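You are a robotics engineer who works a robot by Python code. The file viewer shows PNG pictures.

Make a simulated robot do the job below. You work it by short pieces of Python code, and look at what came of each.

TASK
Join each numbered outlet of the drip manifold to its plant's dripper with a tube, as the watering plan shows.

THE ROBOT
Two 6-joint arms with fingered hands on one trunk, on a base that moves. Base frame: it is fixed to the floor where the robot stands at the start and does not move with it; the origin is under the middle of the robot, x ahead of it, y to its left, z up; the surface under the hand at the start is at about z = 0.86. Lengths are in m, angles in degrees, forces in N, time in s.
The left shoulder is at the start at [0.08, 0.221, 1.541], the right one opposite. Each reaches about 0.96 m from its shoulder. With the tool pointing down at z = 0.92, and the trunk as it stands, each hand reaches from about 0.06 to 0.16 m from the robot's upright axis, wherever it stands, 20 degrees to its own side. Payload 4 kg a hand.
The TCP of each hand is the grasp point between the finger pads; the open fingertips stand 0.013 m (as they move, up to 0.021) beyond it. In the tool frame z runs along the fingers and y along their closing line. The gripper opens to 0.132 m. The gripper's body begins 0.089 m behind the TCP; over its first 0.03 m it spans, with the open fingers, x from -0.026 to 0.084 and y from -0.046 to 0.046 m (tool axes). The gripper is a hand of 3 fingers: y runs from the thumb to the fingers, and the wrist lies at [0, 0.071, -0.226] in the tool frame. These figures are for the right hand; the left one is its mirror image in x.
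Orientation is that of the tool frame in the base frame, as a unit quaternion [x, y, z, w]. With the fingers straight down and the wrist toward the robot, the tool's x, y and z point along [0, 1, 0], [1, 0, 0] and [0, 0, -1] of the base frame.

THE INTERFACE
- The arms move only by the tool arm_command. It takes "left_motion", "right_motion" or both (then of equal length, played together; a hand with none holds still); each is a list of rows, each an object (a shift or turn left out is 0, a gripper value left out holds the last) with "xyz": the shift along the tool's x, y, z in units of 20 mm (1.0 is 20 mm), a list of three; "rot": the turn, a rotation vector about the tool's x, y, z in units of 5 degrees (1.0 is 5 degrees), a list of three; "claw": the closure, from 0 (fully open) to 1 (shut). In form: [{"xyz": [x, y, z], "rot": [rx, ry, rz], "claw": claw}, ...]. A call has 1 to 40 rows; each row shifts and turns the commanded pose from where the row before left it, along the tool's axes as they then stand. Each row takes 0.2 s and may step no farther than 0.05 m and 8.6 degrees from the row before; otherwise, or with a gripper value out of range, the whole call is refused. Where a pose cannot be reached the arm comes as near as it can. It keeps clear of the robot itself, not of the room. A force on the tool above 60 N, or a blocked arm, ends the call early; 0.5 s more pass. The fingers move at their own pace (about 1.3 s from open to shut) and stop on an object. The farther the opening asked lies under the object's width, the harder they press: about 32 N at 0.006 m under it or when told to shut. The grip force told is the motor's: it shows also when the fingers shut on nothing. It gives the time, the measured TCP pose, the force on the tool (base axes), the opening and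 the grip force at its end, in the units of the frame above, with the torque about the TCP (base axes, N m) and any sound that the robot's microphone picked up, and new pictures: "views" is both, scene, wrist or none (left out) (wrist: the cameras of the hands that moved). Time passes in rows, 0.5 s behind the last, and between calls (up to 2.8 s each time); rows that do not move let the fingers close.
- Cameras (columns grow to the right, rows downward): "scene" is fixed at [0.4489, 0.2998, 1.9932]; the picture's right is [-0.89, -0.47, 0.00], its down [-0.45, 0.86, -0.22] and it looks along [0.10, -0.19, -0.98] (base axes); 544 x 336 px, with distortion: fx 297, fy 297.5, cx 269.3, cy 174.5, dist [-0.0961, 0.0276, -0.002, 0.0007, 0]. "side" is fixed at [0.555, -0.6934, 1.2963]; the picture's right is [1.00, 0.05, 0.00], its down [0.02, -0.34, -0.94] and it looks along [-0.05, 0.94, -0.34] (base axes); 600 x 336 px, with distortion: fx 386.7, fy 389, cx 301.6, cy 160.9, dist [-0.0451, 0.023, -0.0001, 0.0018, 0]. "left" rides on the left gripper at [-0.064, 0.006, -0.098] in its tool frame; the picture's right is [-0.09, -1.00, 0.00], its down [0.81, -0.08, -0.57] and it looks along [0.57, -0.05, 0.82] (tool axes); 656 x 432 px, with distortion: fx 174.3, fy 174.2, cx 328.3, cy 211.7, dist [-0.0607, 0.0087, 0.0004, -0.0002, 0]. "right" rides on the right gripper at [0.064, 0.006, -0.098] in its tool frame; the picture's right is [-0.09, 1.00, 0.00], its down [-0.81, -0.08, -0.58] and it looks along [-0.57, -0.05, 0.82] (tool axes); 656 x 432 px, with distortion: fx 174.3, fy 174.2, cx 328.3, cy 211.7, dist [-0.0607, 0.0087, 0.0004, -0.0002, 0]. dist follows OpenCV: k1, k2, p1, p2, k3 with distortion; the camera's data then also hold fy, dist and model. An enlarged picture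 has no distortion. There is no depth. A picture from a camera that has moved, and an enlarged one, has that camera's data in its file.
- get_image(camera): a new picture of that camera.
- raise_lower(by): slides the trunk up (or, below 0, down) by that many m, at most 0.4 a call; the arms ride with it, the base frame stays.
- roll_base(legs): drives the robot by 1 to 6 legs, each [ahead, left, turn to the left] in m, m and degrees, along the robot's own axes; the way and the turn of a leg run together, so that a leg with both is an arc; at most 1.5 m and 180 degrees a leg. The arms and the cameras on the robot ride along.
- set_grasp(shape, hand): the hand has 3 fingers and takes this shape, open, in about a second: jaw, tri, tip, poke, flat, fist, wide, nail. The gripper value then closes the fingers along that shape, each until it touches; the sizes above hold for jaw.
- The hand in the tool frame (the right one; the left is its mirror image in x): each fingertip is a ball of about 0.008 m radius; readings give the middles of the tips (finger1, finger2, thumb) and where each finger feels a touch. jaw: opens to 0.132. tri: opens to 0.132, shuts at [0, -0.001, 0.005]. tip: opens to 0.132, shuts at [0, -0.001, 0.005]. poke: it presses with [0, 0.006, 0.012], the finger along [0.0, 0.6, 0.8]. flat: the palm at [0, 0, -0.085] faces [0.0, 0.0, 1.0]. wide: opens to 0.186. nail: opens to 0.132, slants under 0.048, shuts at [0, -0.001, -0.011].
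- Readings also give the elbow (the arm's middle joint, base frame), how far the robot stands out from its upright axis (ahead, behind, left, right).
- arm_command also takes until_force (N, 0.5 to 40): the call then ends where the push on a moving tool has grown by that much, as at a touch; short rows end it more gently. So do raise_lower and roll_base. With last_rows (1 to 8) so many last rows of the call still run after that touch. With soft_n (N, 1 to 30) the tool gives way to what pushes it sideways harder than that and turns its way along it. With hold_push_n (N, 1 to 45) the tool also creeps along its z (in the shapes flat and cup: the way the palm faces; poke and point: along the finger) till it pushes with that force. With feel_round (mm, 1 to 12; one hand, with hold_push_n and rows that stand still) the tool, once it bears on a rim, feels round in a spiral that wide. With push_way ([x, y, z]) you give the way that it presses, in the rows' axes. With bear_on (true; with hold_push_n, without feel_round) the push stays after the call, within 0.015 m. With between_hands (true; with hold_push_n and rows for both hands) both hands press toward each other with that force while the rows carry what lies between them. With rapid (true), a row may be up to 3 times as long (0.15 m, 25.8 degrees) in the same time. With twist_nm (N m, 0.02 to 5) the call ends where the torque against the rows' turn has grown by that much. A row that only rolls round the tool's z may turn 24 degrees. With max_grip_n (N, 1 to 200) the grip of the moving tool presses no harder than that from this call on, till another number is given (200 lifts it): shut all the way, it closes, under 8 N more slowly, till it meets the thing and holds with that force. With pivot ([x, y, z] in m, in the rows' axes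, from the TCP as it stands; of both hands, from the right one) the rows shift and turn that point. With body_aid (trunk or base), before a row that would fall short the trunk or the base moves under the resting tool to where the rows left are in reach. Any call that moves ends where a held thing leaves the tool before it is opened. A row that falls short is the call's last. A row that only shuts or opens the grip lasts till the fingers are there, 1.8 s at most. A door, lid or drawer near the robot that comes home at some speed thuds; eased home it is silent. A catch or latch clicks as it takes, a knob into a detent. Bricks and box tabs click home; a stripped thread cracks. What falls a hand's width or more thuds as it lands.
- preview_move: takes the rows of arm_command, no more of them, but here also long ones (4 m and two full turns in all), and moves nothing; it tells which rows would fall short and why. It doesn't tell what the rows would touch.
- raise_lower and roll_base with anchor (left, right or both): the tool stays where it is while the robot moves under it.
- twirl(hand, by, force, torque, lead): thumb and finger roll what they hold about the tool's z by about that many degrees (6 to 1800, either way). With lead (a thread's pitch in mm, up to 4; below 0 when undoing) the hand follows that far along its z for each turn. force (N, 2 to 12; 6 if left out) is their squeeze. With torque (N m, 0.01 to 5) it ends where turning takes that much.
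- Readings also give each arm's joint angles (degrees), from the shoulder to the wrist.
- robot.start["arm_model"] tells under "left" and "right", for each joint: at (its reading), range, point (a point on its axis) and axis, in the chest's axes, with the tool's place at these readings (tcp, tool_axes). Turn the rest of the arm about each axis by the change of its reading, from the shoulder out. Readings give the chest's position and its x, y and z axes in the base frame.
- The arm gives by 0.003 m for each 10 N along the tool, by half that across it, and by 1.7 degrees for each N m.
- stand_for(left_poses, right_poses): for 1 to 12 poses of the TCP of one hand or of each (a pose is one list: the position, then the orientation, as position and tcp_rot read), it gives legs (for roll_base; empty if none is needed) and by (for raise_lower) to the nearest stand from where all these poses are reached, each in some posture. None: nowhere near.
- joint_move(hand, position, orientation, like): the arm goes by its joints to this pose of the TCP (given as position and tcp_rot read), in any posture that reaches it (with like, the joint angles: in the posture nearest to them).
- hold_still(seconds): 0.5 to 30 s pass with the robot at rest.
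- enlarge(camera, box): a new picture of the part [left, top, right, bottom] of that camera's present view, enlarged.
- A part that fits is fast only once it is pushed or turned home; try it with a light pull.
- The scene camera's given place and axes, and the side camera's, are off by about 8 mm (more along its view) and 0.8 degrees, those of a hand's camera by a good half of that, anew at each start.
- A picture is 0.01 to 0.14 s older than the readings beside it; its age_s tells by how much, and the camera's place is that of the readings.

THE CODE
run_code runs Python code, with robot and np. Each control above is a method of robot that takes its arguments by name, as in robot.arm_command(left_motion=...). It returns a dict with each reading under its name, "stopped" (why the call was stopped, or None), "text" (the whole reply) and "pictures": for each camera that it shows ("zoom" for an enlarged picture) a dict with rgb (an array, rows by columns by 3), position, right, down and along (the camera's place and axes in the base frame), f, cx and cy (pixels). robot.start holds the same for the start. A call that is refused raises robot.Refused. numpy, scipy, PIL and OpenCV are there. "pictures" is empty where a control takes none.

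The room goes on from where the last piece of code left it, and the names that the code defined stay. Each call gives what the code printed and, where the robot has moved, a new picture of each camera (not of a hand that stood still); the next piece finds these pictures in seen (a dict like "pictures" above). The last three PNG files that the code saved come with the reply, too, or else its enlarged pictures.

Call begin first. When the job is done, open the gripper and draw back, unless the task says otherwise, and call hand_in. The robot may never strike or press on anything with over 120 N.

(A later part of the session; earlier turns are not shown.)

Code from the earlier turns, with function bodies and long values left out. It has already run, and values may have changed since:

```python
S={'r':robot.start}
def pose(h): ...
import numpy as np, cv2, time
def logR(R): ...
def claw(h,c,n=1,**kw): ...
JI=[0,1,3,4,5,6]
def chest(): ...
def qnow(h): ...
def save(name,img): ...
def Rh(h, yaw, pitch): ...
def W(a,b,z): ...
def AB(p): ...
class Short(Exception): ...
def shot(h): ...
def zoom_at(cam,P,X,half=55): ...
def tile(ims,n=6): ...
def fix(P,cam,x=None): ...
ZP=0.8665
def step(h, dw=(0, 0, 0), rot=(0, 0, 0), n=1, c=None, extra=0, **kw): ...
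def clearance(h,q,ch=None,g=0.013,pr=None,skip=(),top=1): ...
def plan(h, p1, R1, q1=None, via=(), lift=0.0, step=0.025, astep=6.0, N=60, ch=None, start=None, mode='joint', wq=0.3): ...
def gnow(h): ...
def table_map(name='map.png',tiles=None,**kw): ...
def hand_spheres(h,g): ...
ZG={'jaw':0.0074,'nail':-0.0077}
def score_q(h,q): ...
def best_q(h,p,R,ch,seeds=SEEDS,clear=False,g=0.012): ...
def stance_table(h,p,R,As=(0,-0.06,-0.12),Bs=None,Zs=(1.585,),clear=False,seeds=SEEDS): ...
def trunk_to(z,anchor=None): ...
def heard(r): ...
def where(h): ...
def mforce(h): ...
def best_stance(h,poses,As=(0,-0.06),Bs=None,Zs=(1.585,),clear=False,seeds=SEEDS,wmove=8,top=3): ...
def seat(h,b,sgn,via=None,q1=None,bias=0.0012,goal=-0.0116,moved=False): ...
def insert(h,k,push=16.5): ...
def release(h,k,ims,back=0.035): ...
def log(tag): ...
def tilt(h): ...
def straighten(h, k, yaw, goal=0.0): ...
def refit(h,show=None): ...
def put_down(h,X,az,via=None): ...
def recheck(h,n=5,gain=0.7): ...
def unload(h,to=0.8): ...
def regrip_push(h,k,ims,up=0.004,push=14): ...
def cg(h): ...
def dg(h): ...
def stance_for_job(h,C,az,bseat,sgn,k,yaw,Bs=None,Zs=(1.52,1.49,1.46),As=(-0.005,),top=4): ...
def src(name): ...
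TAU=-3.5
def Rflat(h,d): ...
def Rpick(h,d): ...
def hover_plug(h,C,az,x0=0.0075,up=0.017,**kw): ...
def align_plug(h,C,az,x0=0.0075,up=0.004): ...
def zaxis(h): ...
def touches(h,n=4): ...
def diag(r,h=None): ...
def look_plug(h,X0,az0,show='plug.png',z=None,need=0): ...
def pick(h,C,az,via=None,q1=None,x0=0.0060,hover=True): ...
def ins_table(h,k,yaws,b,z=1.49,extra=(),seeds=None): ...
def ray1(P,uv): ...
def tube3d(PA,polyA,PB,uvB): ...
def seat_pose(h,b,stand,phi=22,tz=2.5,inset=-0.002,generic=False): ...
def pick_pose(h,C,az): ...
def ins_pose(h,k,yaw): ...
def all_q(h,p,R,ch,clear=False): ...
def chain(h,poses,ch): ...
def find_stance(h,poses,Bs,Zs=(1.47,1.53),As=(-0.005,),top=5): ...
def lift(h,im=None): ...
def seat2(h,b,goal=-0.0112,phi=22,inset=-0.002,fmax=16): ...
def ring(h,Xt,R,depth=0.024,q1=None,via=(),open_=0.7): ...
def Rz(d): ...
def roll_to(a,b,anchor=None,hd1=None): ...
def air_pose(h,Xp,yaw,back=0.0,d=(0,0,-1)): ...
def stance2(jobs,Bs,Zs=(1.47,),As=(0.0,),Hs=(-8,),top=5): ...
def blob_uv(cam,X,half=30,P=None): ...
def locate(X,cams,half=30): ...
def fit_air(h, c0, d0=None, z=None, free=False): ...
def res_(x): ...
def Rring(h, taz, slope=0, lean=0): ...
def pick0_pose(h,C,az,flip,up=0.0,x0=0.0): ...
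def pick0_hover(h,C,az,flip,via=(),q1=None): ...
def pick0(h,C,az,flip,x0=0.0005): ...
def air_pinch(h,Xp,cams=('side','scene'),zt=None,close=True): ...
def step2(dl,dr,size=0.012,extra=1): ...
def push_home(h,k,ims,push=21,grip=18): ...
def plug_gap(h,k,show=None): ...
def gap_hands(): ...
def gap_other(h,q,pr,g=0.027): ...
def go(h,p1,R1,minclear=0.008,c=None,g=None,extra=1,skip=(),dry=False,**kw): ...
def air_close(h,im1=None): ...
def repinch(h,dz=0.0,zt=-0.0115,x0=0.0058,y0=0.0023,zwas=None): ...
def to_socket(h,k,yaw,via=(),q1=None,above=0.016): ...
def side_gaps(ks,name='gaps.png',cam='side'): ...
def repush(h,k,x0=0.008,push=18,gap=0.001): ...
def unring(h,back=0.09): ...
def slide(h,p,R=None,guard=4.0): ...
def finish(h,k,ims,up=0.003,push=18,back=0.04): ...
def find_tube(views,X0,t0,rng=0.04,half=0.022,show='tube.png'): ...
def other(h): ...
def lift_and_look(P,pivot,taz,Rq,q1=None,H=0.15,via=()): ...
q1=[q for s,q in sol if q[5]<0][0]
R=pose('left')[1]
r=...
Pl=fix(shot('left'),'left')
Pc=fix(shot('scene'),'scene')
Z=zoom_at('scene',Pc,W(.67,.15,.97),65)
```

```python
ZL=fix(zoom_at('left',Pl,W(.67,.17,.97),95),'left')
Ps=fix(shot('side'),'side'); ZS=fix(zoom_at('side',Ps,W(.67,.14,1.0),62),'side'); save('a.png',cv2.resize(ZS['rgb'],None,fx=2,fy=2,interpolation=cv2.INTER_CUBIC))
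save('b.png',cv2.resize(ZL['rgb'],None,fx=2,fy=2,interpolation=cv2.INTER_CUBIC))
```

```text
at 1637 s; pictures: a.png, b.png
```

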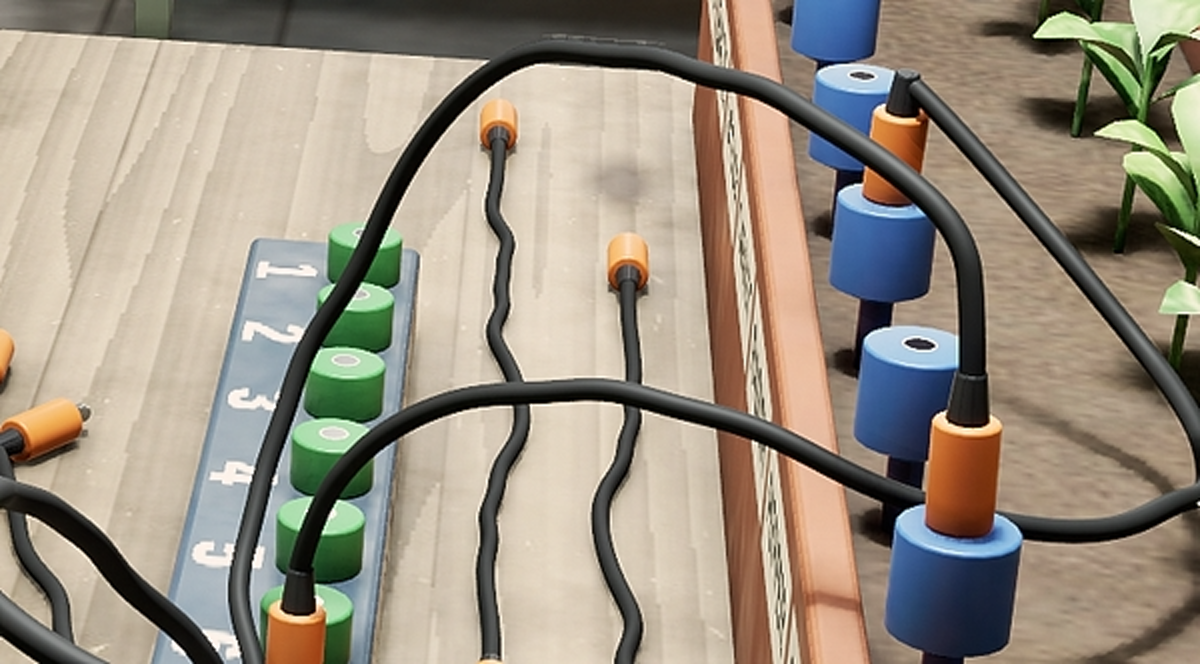

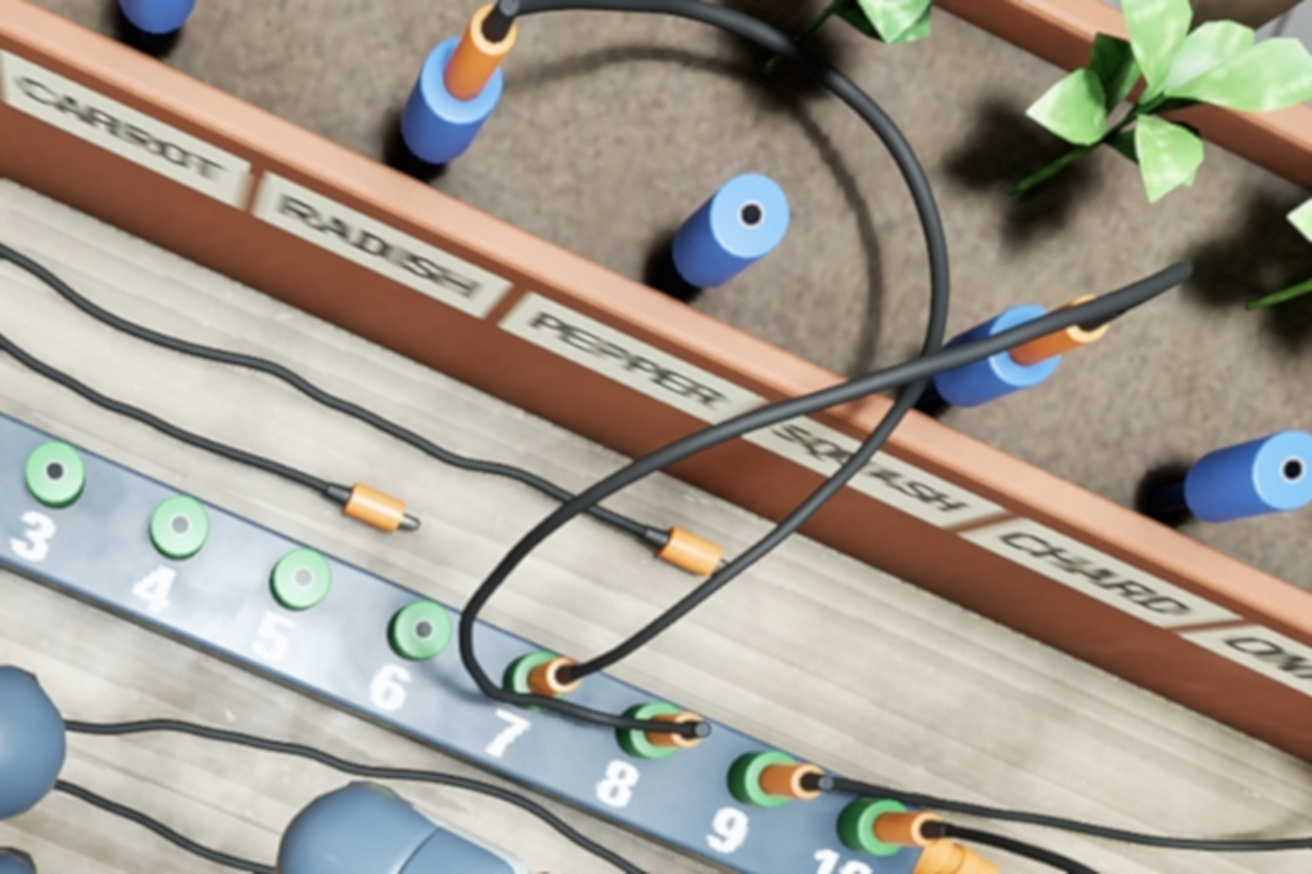

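```python
polyL=np.array([(700,730),(620,722),(550,703),(497,692),(472,665),(466,625),(490,583),(550,525),(640,468),(760,415),(900,372),(1050,322),(1185,270)])/2
for uv in [(250,660),(240,580),(262,470),(300,360),(370,250),(450,110),(560,48),(700,70),(800,110),(900,175),(960,250)]:
    X,e=tube3d(ZL,polyL,ZS,np.array(uv)/2); print(uv,np.round(AB(X),3),round(e,1))
polyL=np.array([(565,675),(640,635),(720,580),(800,515),(870,450),(920,380),(940,290),(925,200),(880,120),(820,65),(740,25),(620,2)])/2
print()
for uv in [(305,540),(350,460),(450,400),(600,388),(750,425),(880,485),(1060,530),(1170,510),(1150,355),(1000,170)]:
    X,e=tube3d(ZL,polyL,ZS,np.array(uv)/2); print(uv,np.round(AB(X),3),round(e,1))
```

```text
(250, 660) [0.599 0.158 0.905] 0.7
(240, 580) [0.595 0.163 0.922] 1.5
(262, 470) [0.598 0.182 0.942] 0.2
(300, 360) [0.605 0.195 0.965] 0.3
(370, 250) [0.619 0.197 0.993] 0.3
(450, 110) [0.635 0.193 1.029] 0.0
(560, 48) [0.657 0.173 1.052] 0.3
(700, 70) [0.685 0.138 1.06 ] 0.3
(800, 110) [0.704 0.116 1.06 ] 0.3
(900, 175) [0.723 0.097 1.055] 0.1
(960, 250) [0.734 0.085 1.044] 0.0

(305, 540) [0.61  0.147 0.942] 0.1
(350, 460) [0.619 0.144 0.963] 0.1
(450, 400) [0.64  0.134 0.984] 0.2
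(600, 388) [0.67  0.12  0.995] 0.3
(750, 425) [0.7   0.108 0.995] 0.2
(880, 485) [0.726 0.102 0.986] 0.3
(1060, 530) [0.763 0.109 0.977] 0.1
(1170, 510) [0.788 0.133 0.973] 0.2
(1150, 355) [0.79  0.189 0.985] 0.0
(1000, 170) [0.752 0.174 1.031] 0.0
at 1637 s; pictures: none, as the robot has not moved
```

```python
go('left',W(.45,.12,1.22),Rh('left',10,50))
img,g,Zs=table_map()
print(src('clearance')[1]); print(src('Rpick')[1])
```

```text
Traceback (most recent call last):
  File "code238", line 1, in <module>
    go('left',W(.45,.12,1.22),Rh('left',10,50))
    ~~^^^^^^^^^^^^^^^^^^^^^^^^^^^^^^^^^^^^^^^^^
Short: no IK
at 1637 s; pictures: none, as the robot has not moved
```

```python
img,g,Zs=table_map()
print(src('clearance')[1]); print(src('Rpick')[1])
import inspect
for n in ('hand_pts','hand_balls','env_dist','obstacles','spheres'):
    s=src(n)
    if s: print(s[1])
```

```text
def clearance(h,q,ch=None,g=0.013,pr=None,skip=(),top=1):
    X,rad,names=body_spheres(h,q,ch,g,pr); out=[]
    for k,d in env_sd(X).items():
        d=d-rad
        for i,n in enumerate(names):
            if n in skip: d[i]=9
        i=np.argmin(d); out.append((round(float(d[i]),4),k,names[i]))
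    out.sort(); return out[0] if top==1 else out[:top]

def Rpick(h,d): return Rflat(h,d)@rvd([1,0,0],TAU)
at 1637 s; pictures: map.png
```

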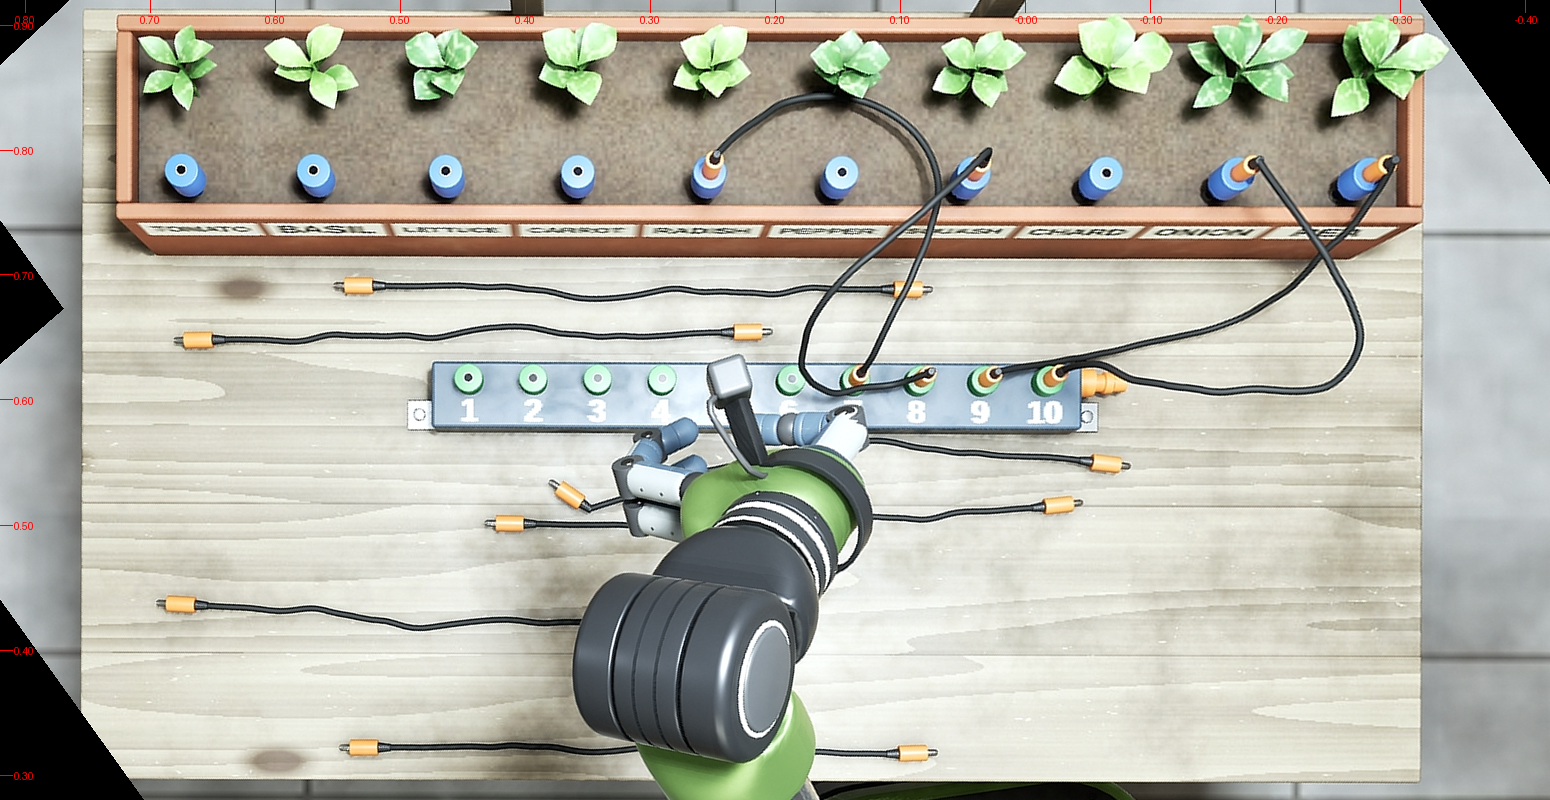

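```python
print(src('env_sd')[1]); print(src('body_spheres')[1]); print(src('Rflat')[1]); print(TAU,ZG)
C=W(.648,.662,ZP); az=np.radians(90-7.95)
for flip in (False,True):
    p,R=pick0_pose('left',C,az,flip,0.0); print(flip,'y',np.round(AB(R[:,1]),2),'cam',np.round(AB(R@[-.064,0,-.098]),3))
    for b in (.25,.35,.45,.55):
      for z in (1.46,1.54):
        ch=(W(0,b,z),Rz(0))
        print('  ',b,z,[(round(s),np.round(q[JI]).astype(int).tolist(),clearance('left',q,ch,0.02,(p,R),skip=('tip','dist'),top=2)) for s,q in all_q('left',p,R,ch)])
```

```text
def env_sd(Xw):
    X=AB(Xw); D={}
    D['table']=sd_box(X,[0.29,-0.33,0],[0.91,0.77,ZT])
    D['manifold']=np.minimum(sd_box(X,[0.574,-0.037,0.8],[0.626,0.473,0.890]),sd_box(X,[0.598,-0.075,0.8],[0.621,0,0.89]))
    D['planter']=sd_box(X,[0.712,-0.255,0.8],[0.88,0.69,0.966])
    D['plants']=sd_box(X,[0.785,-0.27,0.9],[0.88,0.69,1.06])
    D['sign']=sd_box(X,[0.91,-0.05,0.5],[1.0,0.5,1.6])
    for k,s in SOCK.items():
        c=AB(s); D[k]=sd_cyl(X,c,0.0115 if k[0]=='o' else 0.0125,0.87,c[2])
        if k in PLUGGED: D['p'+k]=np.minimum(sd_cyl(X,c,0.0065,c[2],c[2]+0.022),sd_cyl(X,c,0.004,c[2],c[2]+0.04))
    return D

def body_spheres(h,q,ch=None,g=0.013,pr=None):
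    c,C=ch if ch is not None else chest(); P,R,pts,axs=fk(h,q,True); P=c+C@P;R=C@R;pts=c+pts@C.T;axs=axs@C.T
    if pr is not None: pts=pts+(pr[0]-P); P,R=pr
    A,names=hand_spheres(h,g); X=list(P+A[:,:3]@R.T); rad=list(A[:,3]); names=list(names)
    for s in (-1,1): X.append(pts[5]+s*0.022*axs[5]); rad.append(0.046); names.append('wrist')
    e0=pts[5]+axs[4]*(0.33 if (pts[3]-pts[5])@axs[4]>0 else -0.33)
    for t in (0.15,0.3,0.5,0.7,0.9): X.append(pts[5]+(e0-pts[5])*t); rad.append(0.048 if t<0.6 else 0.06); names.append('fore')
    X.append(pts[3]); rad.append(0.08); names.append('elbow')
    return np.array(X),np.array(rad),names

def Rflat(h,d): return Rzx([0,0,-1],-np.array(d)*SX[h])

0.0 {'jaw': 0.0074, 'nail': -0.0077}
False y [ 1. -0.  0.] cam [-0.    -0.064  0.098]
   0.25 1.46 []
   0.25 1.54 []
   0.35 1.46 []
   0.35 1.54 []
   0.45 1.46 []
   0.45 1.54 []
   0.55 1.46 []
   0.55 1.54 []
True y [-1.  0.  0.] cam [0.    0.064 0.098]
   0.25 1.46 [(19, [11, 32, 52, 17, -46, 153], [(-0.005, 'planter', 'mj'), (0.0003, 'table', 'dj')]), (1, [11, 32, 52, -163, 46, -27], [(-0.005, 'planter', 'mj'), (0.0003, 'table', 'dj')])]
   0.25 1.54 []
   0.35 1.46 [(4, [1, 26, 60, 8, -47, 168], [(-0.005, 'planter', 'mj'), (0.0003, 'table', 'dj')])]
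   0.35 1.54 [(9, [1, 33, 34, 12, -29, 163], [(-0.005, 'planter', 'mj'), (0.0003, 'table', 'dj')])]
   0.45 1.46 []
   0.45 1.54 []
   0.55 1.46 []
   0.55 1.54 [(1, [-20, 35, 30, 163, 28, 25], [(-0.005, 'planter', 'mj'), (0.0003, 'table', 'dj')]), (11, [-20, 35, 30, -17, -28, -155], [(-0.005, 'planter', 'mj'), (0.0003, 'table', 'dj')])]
at 1637 s; pictures: none, as the robot has not moved
```

```python
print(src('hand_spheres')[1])
for g in (0.0,0.013,0.02,0.03,0.05,0.08):
    A,names=hand_spheres('left',g); print(g,[(n,np.round(a*1000).astype(int).tolist()) for a,n in zip(A,names) if n in('tip','dj','mj','base')])
print(S['r']['left_fingertips'],gnow('left'))
```

```text
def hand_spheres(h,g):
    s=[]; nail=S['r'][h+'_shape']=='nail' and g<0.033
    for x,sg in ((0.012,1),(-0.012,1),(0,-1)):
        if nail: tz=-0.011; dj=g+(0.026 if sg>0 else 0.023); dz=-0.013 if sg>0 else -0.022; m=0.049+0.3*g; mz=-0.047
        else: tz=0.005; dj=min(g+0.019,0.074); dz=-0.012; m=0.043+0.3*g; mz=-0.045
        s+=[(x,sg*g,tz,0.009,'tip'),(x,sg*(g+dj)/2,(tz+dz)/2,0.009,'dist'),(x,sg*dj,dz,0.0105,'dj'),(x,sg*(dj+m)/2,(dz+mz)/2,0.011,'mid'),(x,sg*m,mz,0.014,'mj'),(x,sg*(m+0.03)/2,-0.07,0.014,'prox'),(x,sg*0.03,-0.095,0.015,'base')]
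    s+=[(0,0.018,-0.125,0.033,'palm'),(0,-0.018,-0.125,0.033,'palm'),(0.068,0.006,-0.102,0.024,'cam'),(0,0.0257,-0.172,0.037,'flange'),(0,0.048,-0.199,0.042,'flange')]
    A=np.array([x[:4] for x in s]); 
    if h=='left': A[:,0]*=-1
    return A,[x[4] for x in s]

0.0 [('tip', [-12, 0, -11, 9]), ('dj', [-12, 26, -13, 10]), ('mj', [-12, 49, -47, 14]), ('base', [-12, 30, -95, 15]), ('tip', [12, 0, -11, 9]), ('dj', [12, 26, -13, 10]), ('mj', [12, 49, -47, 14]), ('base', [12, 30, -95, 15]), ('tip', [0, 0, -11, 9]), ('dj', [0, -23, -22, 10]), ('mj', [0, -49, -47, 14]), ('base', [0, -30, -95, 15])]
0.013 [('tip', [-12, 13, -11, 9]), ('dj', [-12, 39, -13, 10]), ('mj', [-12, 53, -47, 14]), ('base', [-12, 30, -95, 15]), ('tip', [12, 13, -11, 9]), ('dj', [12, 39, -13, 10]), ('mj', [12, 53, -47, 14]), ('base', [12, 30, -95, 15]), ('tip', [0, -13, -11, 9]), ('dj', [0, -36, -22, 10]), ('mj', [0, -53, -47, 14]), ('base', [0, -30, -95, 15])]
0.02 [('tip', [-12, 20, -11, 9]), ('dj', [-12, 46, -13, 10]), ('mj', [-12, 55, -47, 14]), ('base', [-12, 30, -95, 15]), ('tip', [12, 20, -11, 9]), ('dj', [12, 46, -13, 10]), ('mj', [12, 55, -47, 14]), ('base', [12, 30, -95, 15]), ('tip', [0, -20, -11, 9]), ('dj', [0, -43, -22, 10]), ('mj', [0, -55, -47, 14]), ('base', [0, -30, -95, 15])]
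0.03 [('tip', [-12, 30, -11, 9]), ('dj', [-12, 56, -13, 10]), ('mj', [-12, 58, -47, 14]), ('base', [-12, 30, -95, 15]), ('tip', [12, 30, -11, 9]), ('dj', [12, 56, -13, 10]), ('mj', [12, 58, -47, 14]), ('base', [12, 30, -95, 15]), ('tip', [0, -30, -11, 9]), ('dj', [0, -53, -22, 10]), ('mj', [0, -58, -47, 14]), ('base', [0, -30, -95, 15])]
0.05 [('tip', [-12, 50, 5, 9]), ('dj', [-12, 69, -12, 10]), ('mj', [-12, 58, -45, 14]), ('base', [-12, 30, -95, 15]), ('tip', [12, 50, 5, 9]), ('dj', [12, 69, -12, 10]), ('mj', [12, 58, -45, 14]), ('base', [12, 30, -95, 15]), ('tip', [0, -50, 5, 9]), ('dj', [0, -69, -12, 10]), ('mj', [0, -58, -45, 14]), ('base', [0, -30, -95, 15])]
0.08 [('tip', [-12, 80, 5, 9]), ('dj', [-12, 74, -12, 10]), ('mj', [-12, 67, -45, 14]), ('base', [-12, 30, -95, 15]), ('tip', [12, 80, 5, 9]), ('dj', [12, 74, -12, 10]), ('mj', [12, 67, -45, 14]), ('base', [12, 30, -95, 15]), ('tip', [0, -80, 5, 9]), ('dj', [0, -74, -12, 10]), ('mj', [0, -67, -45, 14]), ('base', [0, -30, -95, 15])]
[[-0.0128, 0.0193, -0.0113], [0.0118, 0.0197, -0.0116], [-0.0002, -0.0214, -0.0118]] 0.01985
at 1637 s; pictures: none, as the robot has not moved
```

```python
code37='''
def Rcomb(taz=90,lean=0):
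    # left hand, fingers down, camera on my side; taz = table azimuth of the pin
    t=np.radians(taz-7.95); d=np.array([np.cos(t),np.sin(t),0]); y=-d; z=np.array([0,0,-1.]); x=np.cross(y,z)
    z2=z*np.cos(np.radians(lean))+x*np.sin(np.radians(lean)); return np.c_[np.cross(y,z2),y,z2]
def comb_pose(C,taz=90,lean=0,up=0.0,da=0.0):
    R=Rcomb(taz,lean); return np.r_[C[:2],0.8756+up]+W(da,0,0)-R@np.array([0,0.026,-0.0113]),R
'''
open('lib37.py','w').write(code37); exec(code37)
G1B=W(.648,.662,ZP); G2B=W(.691,.533,ZP)
o=stance2([('left',[comb_pose(G1B,90,8,0.03),comb_pose(W(.58,.67,ZP),120,8,0.03),comb_pose(G2B,90,10,0.03),comb_pose(W(.63,.57,ZP),120,10,0.03)])],Bs=[.2,.3,.4,.5,.55],Zs=[1.38,1.42,1.46,1.5],Hs=(0,))
ch=(W(*o[0][3:6]),Rz(0))
for lean in (6,10,14):
    p,R=comb_pose(G2B,90,lean,0,-0.002); s,q=all_q('left',p,R,ch)[0]; print(lean,clearance('left',q,ch,0.02,(p,R),top=4))
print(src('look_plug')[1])
```

```text
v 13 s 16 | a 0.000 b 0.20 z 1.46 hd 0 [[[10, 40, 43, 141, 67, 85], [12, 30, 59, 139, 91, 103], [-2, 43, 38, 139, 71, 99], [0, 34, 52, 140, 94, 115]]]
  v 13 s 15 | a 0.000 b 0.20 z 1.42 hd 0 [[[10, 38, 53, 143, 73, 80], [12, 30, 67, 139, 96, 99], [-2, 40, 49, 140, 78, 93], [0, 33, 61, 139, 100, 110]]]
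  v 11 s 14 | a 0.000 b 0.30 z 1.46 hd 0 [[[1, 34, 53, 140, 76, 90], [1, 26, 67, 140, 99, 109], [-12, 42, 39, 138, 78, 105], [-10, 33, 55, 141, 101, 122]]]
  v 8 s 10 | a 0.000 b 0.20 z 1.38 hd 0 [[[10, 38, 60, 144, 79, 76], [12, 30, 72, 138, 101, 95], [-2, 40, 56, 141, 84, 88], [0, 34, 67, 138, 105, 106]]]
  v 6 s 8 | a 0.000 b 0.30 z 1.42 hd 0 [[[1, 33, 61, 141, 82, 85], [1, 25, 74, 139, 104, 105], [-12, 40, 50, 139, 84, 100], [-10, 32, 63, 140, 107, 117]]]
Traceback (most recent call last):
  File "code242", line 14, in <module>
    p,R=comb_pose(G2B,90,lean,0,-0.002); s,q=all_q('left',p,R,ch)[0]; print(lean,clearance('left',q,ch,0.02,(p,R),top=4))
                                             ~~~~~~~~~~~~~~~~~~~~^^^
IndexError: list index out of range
at 1637 s; pictures: none, as the robot has not moved
```

```python
for b,z in ((.25,1.44),(.3,1.44),(.3,1.46),(.35,1.44)):
  ch=(W(0,b,z),Rz(0)); print(b,z)
  for C,lean,taz in ((G1B,8,90),(W(.59,.67,ZP),8,115),(G2B,10,90),(G2B,14,90),(W(.635,.57,ZP),12,110)):
    p,R=comb_pose(C,taz,lean,0,-0.002); sol=all_q('left',p,R,ch)
    print('  ',np.round(AB(C)[:2],2),lean,[(round(s),np.round(q[JI]).astype(int).tolist()) for s,q in sol if q[5]<0],sol and clearance('left',sol[0][1],ch,0.02,(p,R),top=3))
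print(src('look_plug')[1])
```

```text
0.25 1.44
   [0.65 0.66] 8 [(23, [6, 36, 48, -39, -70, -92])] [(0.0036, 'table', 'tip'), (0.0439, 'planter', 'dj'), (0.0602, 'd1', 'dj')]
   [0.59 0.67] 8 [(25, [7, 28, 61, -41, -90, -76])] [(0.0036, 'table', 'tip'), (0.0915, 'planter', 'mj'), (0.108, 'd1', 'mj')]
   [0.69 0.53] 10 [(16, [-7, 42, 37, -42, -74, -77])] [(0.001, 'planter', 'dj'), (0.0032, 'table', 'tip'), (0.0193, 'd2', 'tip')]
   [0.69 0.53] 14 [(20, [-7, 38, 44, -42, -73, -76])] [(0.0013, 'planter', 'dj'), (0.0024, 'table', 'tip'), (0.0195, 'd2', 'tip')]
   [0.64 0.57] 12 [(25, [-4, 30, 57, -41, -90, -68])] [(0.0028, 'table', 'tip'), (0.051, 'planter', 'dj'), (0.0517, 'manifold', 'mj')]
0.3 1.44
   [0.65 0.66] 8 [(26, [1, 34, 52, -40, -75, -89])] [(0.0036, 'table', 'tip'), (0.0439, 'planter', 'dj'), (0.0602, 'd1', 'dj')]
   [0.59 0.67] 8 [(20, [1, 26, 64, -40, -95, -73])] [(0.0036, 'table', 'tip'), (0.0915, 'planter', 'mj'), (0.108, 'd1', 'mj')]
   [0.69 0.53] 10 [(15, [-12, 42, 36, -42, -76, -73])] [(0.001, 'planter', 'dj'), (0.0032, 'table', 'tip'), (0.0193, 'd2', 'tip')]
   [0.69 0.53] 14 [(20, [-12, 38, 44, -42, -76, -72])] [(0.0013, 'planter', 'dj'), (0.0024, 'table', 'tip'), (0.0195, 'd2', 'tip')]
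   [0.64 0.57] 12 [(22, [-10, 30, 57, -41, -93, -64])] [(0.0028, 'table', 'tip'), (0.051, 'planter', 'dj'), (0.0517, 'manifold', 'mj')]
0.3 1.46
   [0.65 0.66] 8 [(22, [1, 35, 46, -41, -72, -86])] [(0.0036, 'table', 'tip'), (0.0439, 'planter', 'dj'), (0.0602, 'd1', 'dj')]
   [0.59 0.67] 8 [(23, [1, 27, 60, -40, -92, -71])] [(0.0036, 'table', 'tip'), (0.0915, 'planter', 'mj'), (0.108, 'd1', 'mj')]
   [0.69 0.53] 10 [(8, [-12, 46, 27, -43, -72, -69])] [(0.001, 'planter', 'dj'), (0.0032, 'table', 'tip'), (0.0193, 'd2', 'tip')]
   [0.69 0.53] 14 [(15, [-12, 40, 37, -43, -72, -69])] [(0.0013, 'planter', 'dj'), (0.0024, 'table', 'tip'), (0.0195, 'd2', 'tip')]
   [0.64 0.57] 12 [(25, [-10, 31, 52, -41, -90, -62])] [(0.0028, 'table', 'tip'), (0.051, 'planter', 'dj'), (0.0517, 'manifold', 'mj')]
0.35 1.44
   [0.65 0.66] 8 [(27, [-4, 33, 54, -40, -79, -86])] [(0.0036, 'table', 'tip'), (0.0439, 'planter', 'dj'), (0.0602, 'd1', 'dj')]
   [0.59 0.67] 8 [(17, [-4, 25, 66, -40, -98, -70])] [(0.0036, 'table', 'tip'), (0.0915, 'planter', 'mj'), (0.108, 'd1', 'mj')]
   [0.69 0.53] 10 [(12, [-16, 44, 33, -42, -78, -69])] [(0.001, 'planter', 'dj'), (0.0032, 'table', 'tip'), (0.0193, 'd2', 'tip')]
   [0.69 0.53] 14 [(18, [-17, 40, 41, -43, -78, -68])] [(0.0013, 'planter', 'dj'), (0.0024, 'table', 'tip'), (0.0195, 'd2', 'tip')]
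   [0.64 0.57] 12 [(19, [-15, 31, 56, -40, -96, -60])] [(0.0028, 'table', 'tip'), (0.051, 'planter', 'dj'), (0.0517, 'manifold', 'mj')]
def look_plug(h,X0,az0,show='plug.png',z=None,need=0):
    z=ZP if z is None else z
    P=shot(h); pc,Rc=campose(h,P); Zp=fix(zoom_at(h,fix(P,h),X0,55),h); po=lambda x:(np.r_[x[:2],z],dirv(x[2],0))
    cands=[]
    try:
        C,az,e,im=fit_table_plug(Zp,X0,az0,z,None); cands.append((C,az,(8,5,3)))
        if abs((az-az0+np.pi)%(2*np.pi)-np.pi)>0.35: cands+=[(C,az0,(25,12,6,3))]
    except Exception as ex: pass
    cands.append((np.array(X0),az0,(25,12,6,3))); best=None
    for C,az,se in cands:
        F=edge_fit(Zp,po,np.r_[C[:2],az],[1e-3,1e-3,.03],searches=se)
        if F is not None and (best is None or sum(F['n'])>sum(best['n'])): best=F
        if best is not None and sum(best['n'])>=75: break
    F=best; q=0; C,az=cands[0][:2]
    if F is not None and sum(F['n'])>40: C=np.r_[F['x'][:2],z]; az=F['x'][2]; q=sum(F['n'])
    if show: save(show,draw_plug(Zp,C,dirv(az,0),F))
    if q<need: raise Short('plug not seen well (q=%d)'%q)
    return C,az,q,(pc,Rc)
at 1637 s; pictures: none, as the robot has not moved
```

```python
go('right',W(.52,-.44,1.24),Rh('right',-20,35))
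roll_to(0,.28,hd1=0); trunk_to(1.44)
p,R=comb_pose(G1B,90,8,0.045); q1=[q for s,q in all_q('left',p,R,chest()) if q[5]<0][0]
go('left',p,R,q1=q1,via=[W(.58,.70,1.10),W(.62,.68,1.0)],dry=True)
```

```text
Traceback (most recent call last):
  File "code244", line 1, in <module>
    go('right',W(.52,-.44,1.24),Rh('right',-20,35))
    ~~^^^^^^^^^^^^^^^^^^^^^^^^^^^^^^^^^^^^^^^^^^^^^
Short: no IK
at 1637 s; pictures: none, as the robot has not moved
```

```python
print(np.round(qnow('right')), np.round(AB(pose('right')[0]),3))
for a in (.55,.62):
  for z in (1.2,1.26):
    for pitch in (35,50,65):
        print(a,z,pitch,[(round(s),np.round(q[JI]).astype(int).tolist()) for s,q in all_q('right',W(a,-.44,z),Rh('right',-15,pitch),chest()) if q[5]<0])
```

```text
[ 19. -11.   0. 130.  44. -80.  77.] [ 0.558 -0.358  1.1  ]
0.55 1.2 35 [(2, [36, -5, 138, 56, -92, 72])]
0.55 1.2 50 [(5, [34, 5, 135, 53, -107, 89])]
0.55 1.2 65 []
0.55 1.26 35 []
0.55 1.26 50 [(1, [34, 14, 139, 56, -113, 99])]
0.55 1.26 65 []
0.62 1.2 35 [(12, [31, 4, 128, 52, -88, 73])]
0.62 1.2 50 [(13, [29, 13, 124, 49, -102, 88])]
0.62 1.2 65 [(1, [28, 22, 117, 50, -114, 100])]
0.62 1.26 35 [(8, [31, 11, 132, 52, -95, 82])]
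0.62 1.26 50 [(6, [29, 20, 127, 52, -109, 96])]
0.62 1.26 65 []
at 1637 s; pictures: none, as the robot has not moved
```

```python
go('right',W(.62,-.44,1.24),Rh('right',-15,38))
roll_to(0,.28,hd1=0); trunk_to(1.44)
p,R=comb_pose(G1B,90,8,0.045); q1=[q for s,q in all_q('left',p,R,chest()) if q[5]<0][0]
path,Q=plan('left',p,R,q1=q1,via=[W(.58,.70,1.10),W(.61,.68,1.0)])
for (pp_,RR),q in list(zip(path,Q))[::3]: print(np.round(AB(pp_),3),np.round(AB(RR[:,2]),2),np.round(q[JI]).astype(int),clearance('left',q,None,0.02,(pp_,RR)))
print(len(path))
```

```text
rows 8 start (0.2195, 'planter', 'dj') min (0.2146, 'table', 'elbow') at 7 end (0.2154, 'table', 'elbow') margin 15 q [ 31  10 131  52 -96  82]
base [0.    0.282] -0.3 None
[0.523 0.709 1.139] [ 0.47  0.15 -0.87] [  26   19  120   52 -113   96] (0.1778, 'table', 'elbow')
[0.545 0.706 1.124] [ 0.56  0.27 -0.78] [  22   17  120   42 -110   79] (0.1746, 'table', 'elbow')
[0.568 0.702 1.108] [ 0.65  0.34 -0.68] [  18   14  119   33 -107   61] (0.1734, 'table', 'elbow')
[0.581 0.699 1.097] [ 0.7   0.36 -0.61] [  16   13  117   27 -106   48] (0.172, 'table', 'fore')
[0.585 0.697 1.084] [ 0.74  0.35 -0.57] [  15   12  116   22 -104   39] (0.1684, 'planter', 'tip')
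[0.589 0.694 1.071] [ 0.77  0.34 -0.54] [  14   10  115   18 -103   29] (0.1579, 'planter', 'tip')
[0.593 0.692 1.058] [ 0.8   0.3  -0.51] [  13   10  113   13 -102   19] (0.1484, 'planter', 'tip')
[0.597 0.689 1.045] [ 0.83  0.26 -0.5 ] [  12    9  112    9 -100    8] (0.1398, 'planter', 'tip')
[0.6   0.686 1.032] [ 0.84  0.2  -0.51] [ 12   9 110   5 -99  -2] (0.1313, 'planter', 'tip')
[0.604 0.684 1.019] [ 0.84  0.14 -0.52] [ 11  10 107   0 -98 -12] (0.1199, 'planter', 'tip')
[0.608 0.681 1.006] [ 0.82  0.08 -0.56] [ 11  10 105  -4 -97 -23] (0.1094, 'planter', 'tip')
[0.613 0.681 0.993] [ 0.79  0.02 -0.61] [ 10  12 102  -8 -96 -33] (0.0971, 'planter', 'dj')
[0.618 0.682 0.981] [ 0.74 -0.03 -0.67] [ 10  14  98 -13 -95 -44] (0.0824, 'planter', 'dj')
[0.624 0.683 0.968] [ 0.67 -0.07 -0.74] [  9  17  94 -17 -94 -54] (0.0676, 'planter', 'dj')
[0.629 0.684 0.956] [ 0.58 -0.1  -0.81] [  8  19  89 -22 -92 -64] (0.055, 'planter', 'dj')
[0.635 0.685 0.943] [ 0.47 -0.1  -0.87] [  7  22  83 -26 -90 -74] (0.0465, 'planter', 'dj')
[0.64  0.686 0.93 ] [ 0.35 -0.08 -0.93] [  5  26  77 -31 -87 -83] (0.0434, 'planter', 'dj')
[0.646 0.687 0.918] [ 0.22 -0.04 -0.97] [  4  29  69 -35 -84 -91] (0.042, 'planter', 'dj')
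54
at 1644 s; pictures: scene, right, left, side
```

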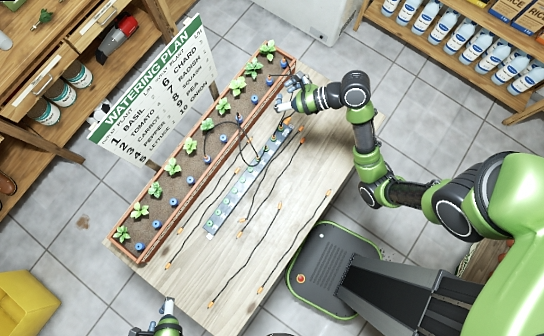

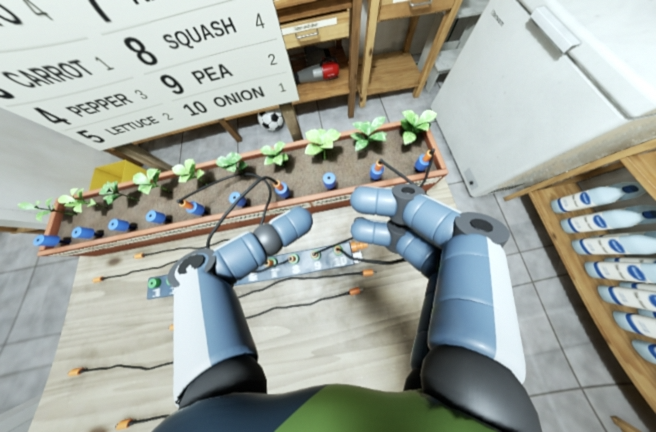

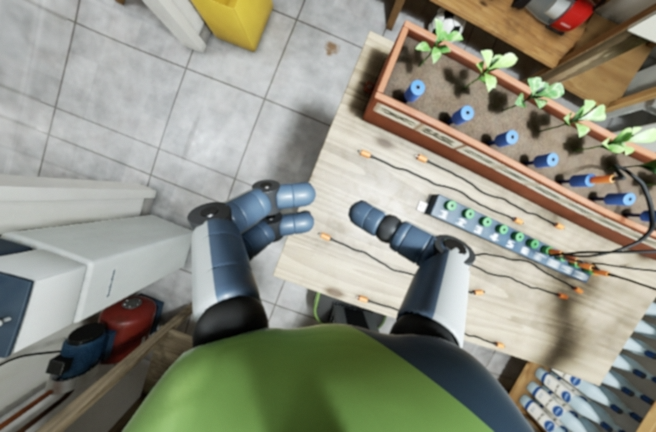

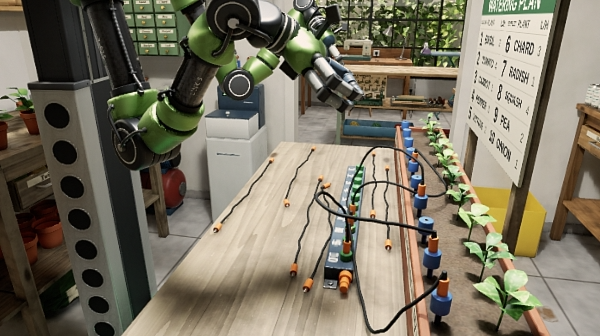

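```python
go('left',p,R,q1=q1,via=[W(.58,.70,1.10),W(.61,.68,1.0)],astep=7.5)
C,az,q,_=look_plug('left',G1B,np.radians(90-7.95)); print(np.round(AB(C),4),np.degrees(az)+7.95,q)
```

```text
rows 42 start (0.1778, 'table', 'elbow') min (0.0419, 'planter', 'dj') at 41 end (0.0419, 'planter', 'dj') margin 3 q [  3  32  63 -38 -81 -96]
[0.6469 0.6608 0.8665] 90.76286510045321 63
at 1653 s; pictures: scene, left, side, plug.png
```

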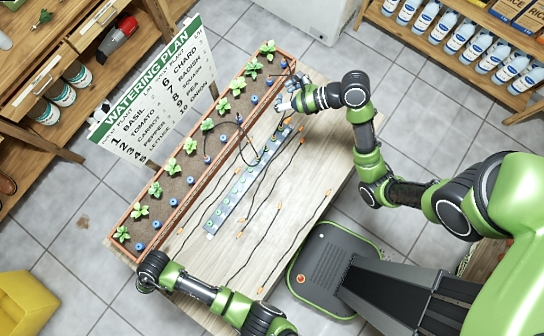

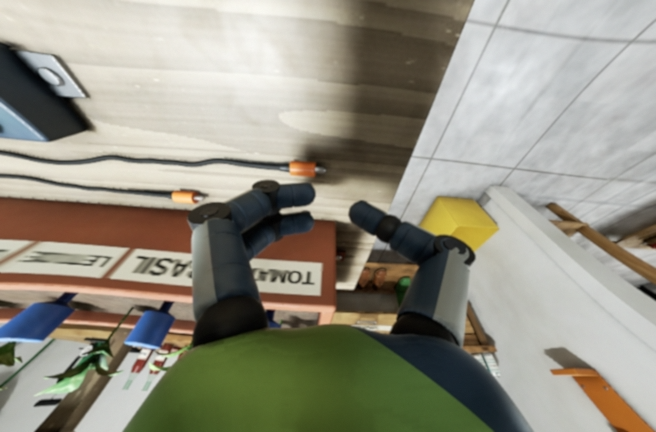

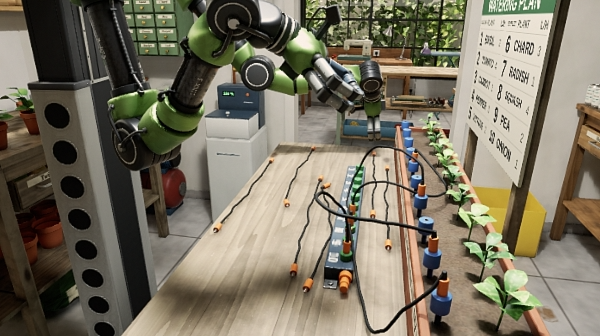

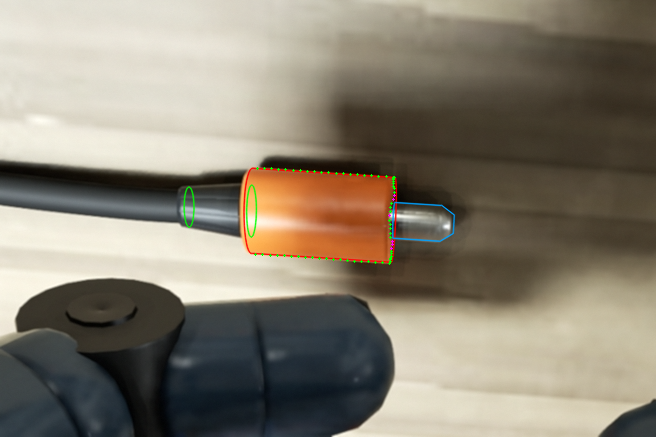

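```python
code37+='''
def comb(C,taz,lean,C1,taz1,da=0.0,press=1.5):
    h='left'; p,R=comb_pose(C,taz,lean,0.012,da); pc,Rc=where(h); r=step(h,np.r_[(p-pc)[:2],0],np.degrees(logR(R@Rc.T)),extra=1)
    r=step(h,[0,0,(p-pc)[2]],n=max(2,int(abs((p-pc)[2])/0.005)),until_force=2.5)
    if r['stopped']: raise Short('early touch '+str(r[h+'_force']))
    r=step(h,[0,0,-0.02],n=20,until_force=press); step(h,extra=2); pc,Rc=where(h)
    print('  down at dz %.1f'%((pc[2]-p[2]+0.012)*1000),AB(mforce(h)),touches(h,2)); im0=shot(h)['rgb']
    p1,R1=comb_pose(C1,taz1,lean,0,0); p0,R0=comb_pose(C,taz,lean,0,da)
    r=step(h,p1-p0,np.degrees(logR(R1@R0.T)),n=16,until_force=5); step(h,extra=2); print('  dragged',r['stopped'],AB(mforce(h))); im1=shot(h)['rgb']
    step(h,[0,0,0.04],n=5,extra=2); save('a.png',tile([im0,im1],2))
'''
open('lib37.py','w').write(code37); exec(code37)
comb(C,90.8,8,W(.605,.66,ZP),115)
C,az,q,_=look_plug('left',W(.605,.66,ZP),np.radians(115-7.95)); print(np.round(AB(C),4),np.degrees(az)+7.95,q)
```

```text
down at dz -0.2 [ 0.2154 -0.3132  0.51  ] None
  dragged None [ 0.2708  0.2297 -0.05  ]
[0.6127 0.6559 0.8665] 102.39903707012543 47
at 1666 s; pictures: scene, left, side, a.png, plug.png
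```

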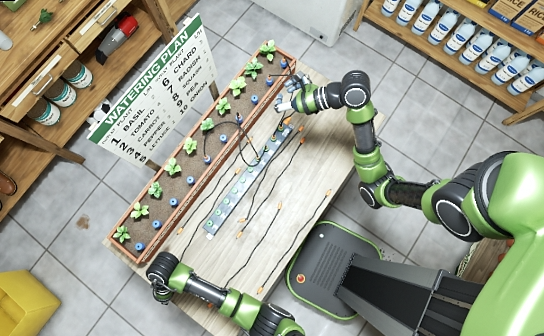

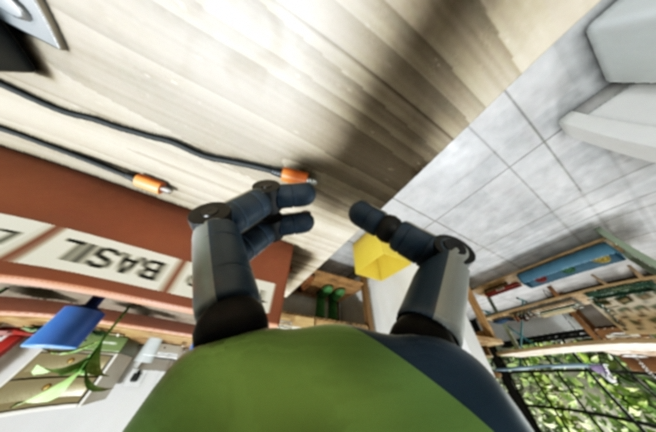

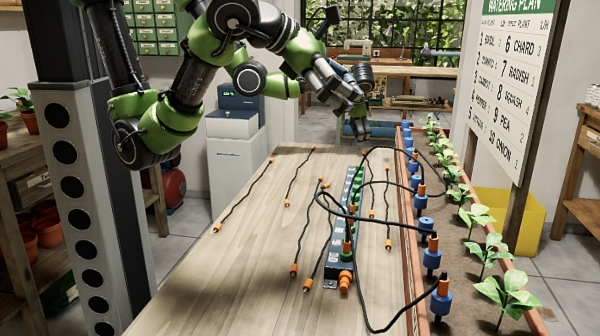

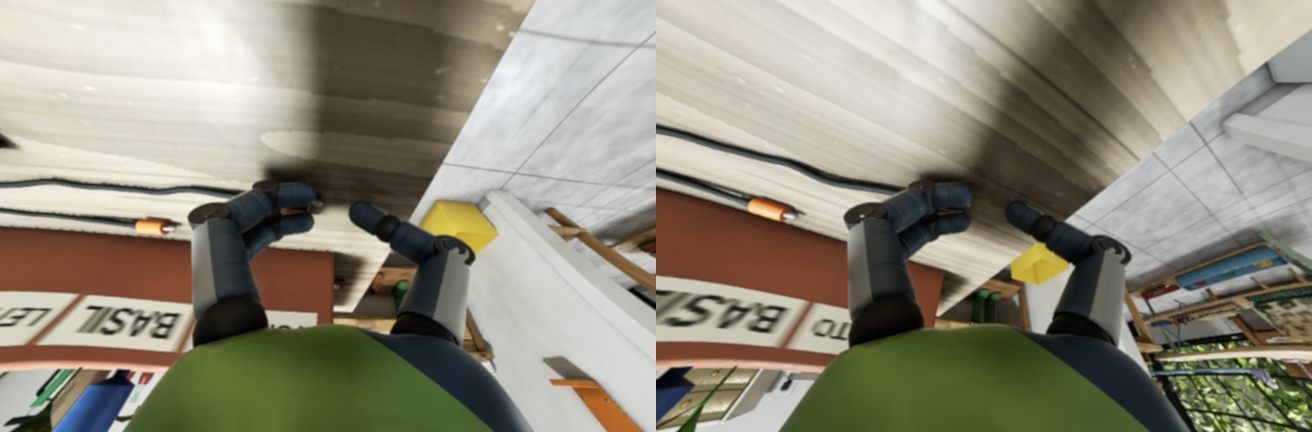

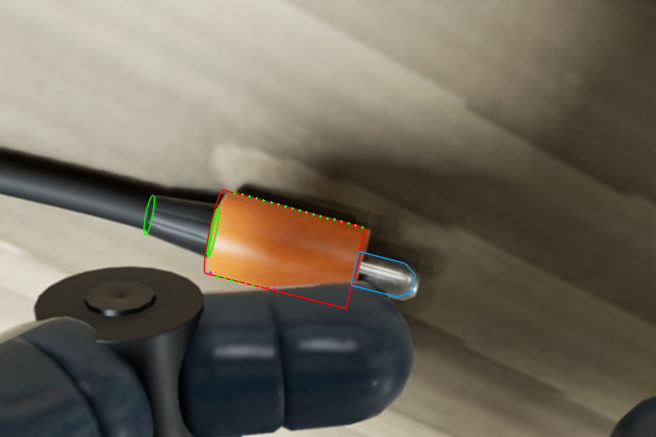

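```python
go('left',*comb_pose(G2B,90,13,0.04,-0.010),minclear=0.003,step=.015)
C,az,q,_=look_plug('left',G2B,np.radians(90-7.95)); print(np.round(AB(C),4),np.degrees(az)+7.95,q)
```

```text
rows 12 start (0.0427, 'table', 'tip') min (0.0092, 'planter', 'dj') at 12 end (0.0092, 'planter', 'dj') margin 17 q [-10  33  59 -41 -84 -81]
[0.6891 0.5326 0.8665] 89.57551233592709 60
at 1669 s; pictures: scene, left, side, plug.png
```

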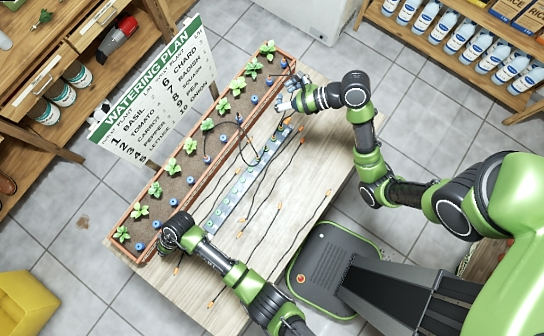

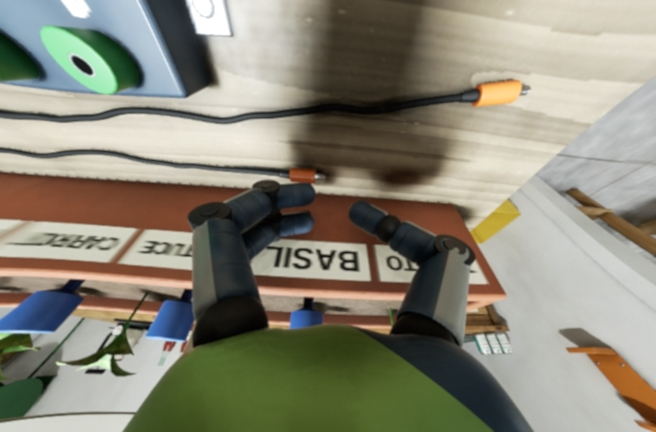

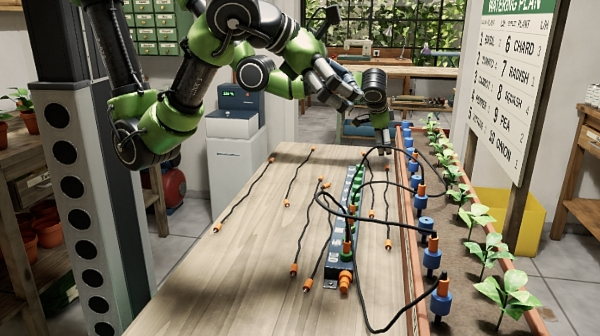

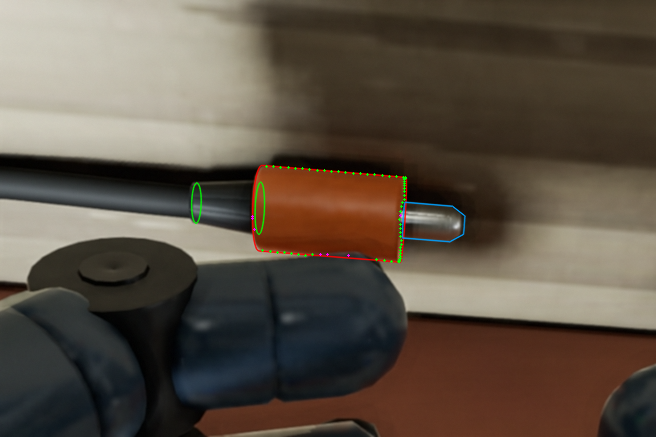

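```python
comb(C,89.6,13,W(.625,.58,ZP),112,da=-0.002,press=2.0)
C,az,q,_=look_plug('left',W(.63,.575,ZP),np.radians(110-7.95)); print(np.round(AB(C),4),np.degrees(az)+7.95,q)
```

```text
down at dz -0.7 [-0.3418  0.134   1.21  ] None
  dragged None [ 0.0548 -0.1034  0.47  ]
[0.6805 0.5441 0.8665] 91.97259244312599 0
at 1683 s; pictures: scene, left, side, a.png, plug.png
```

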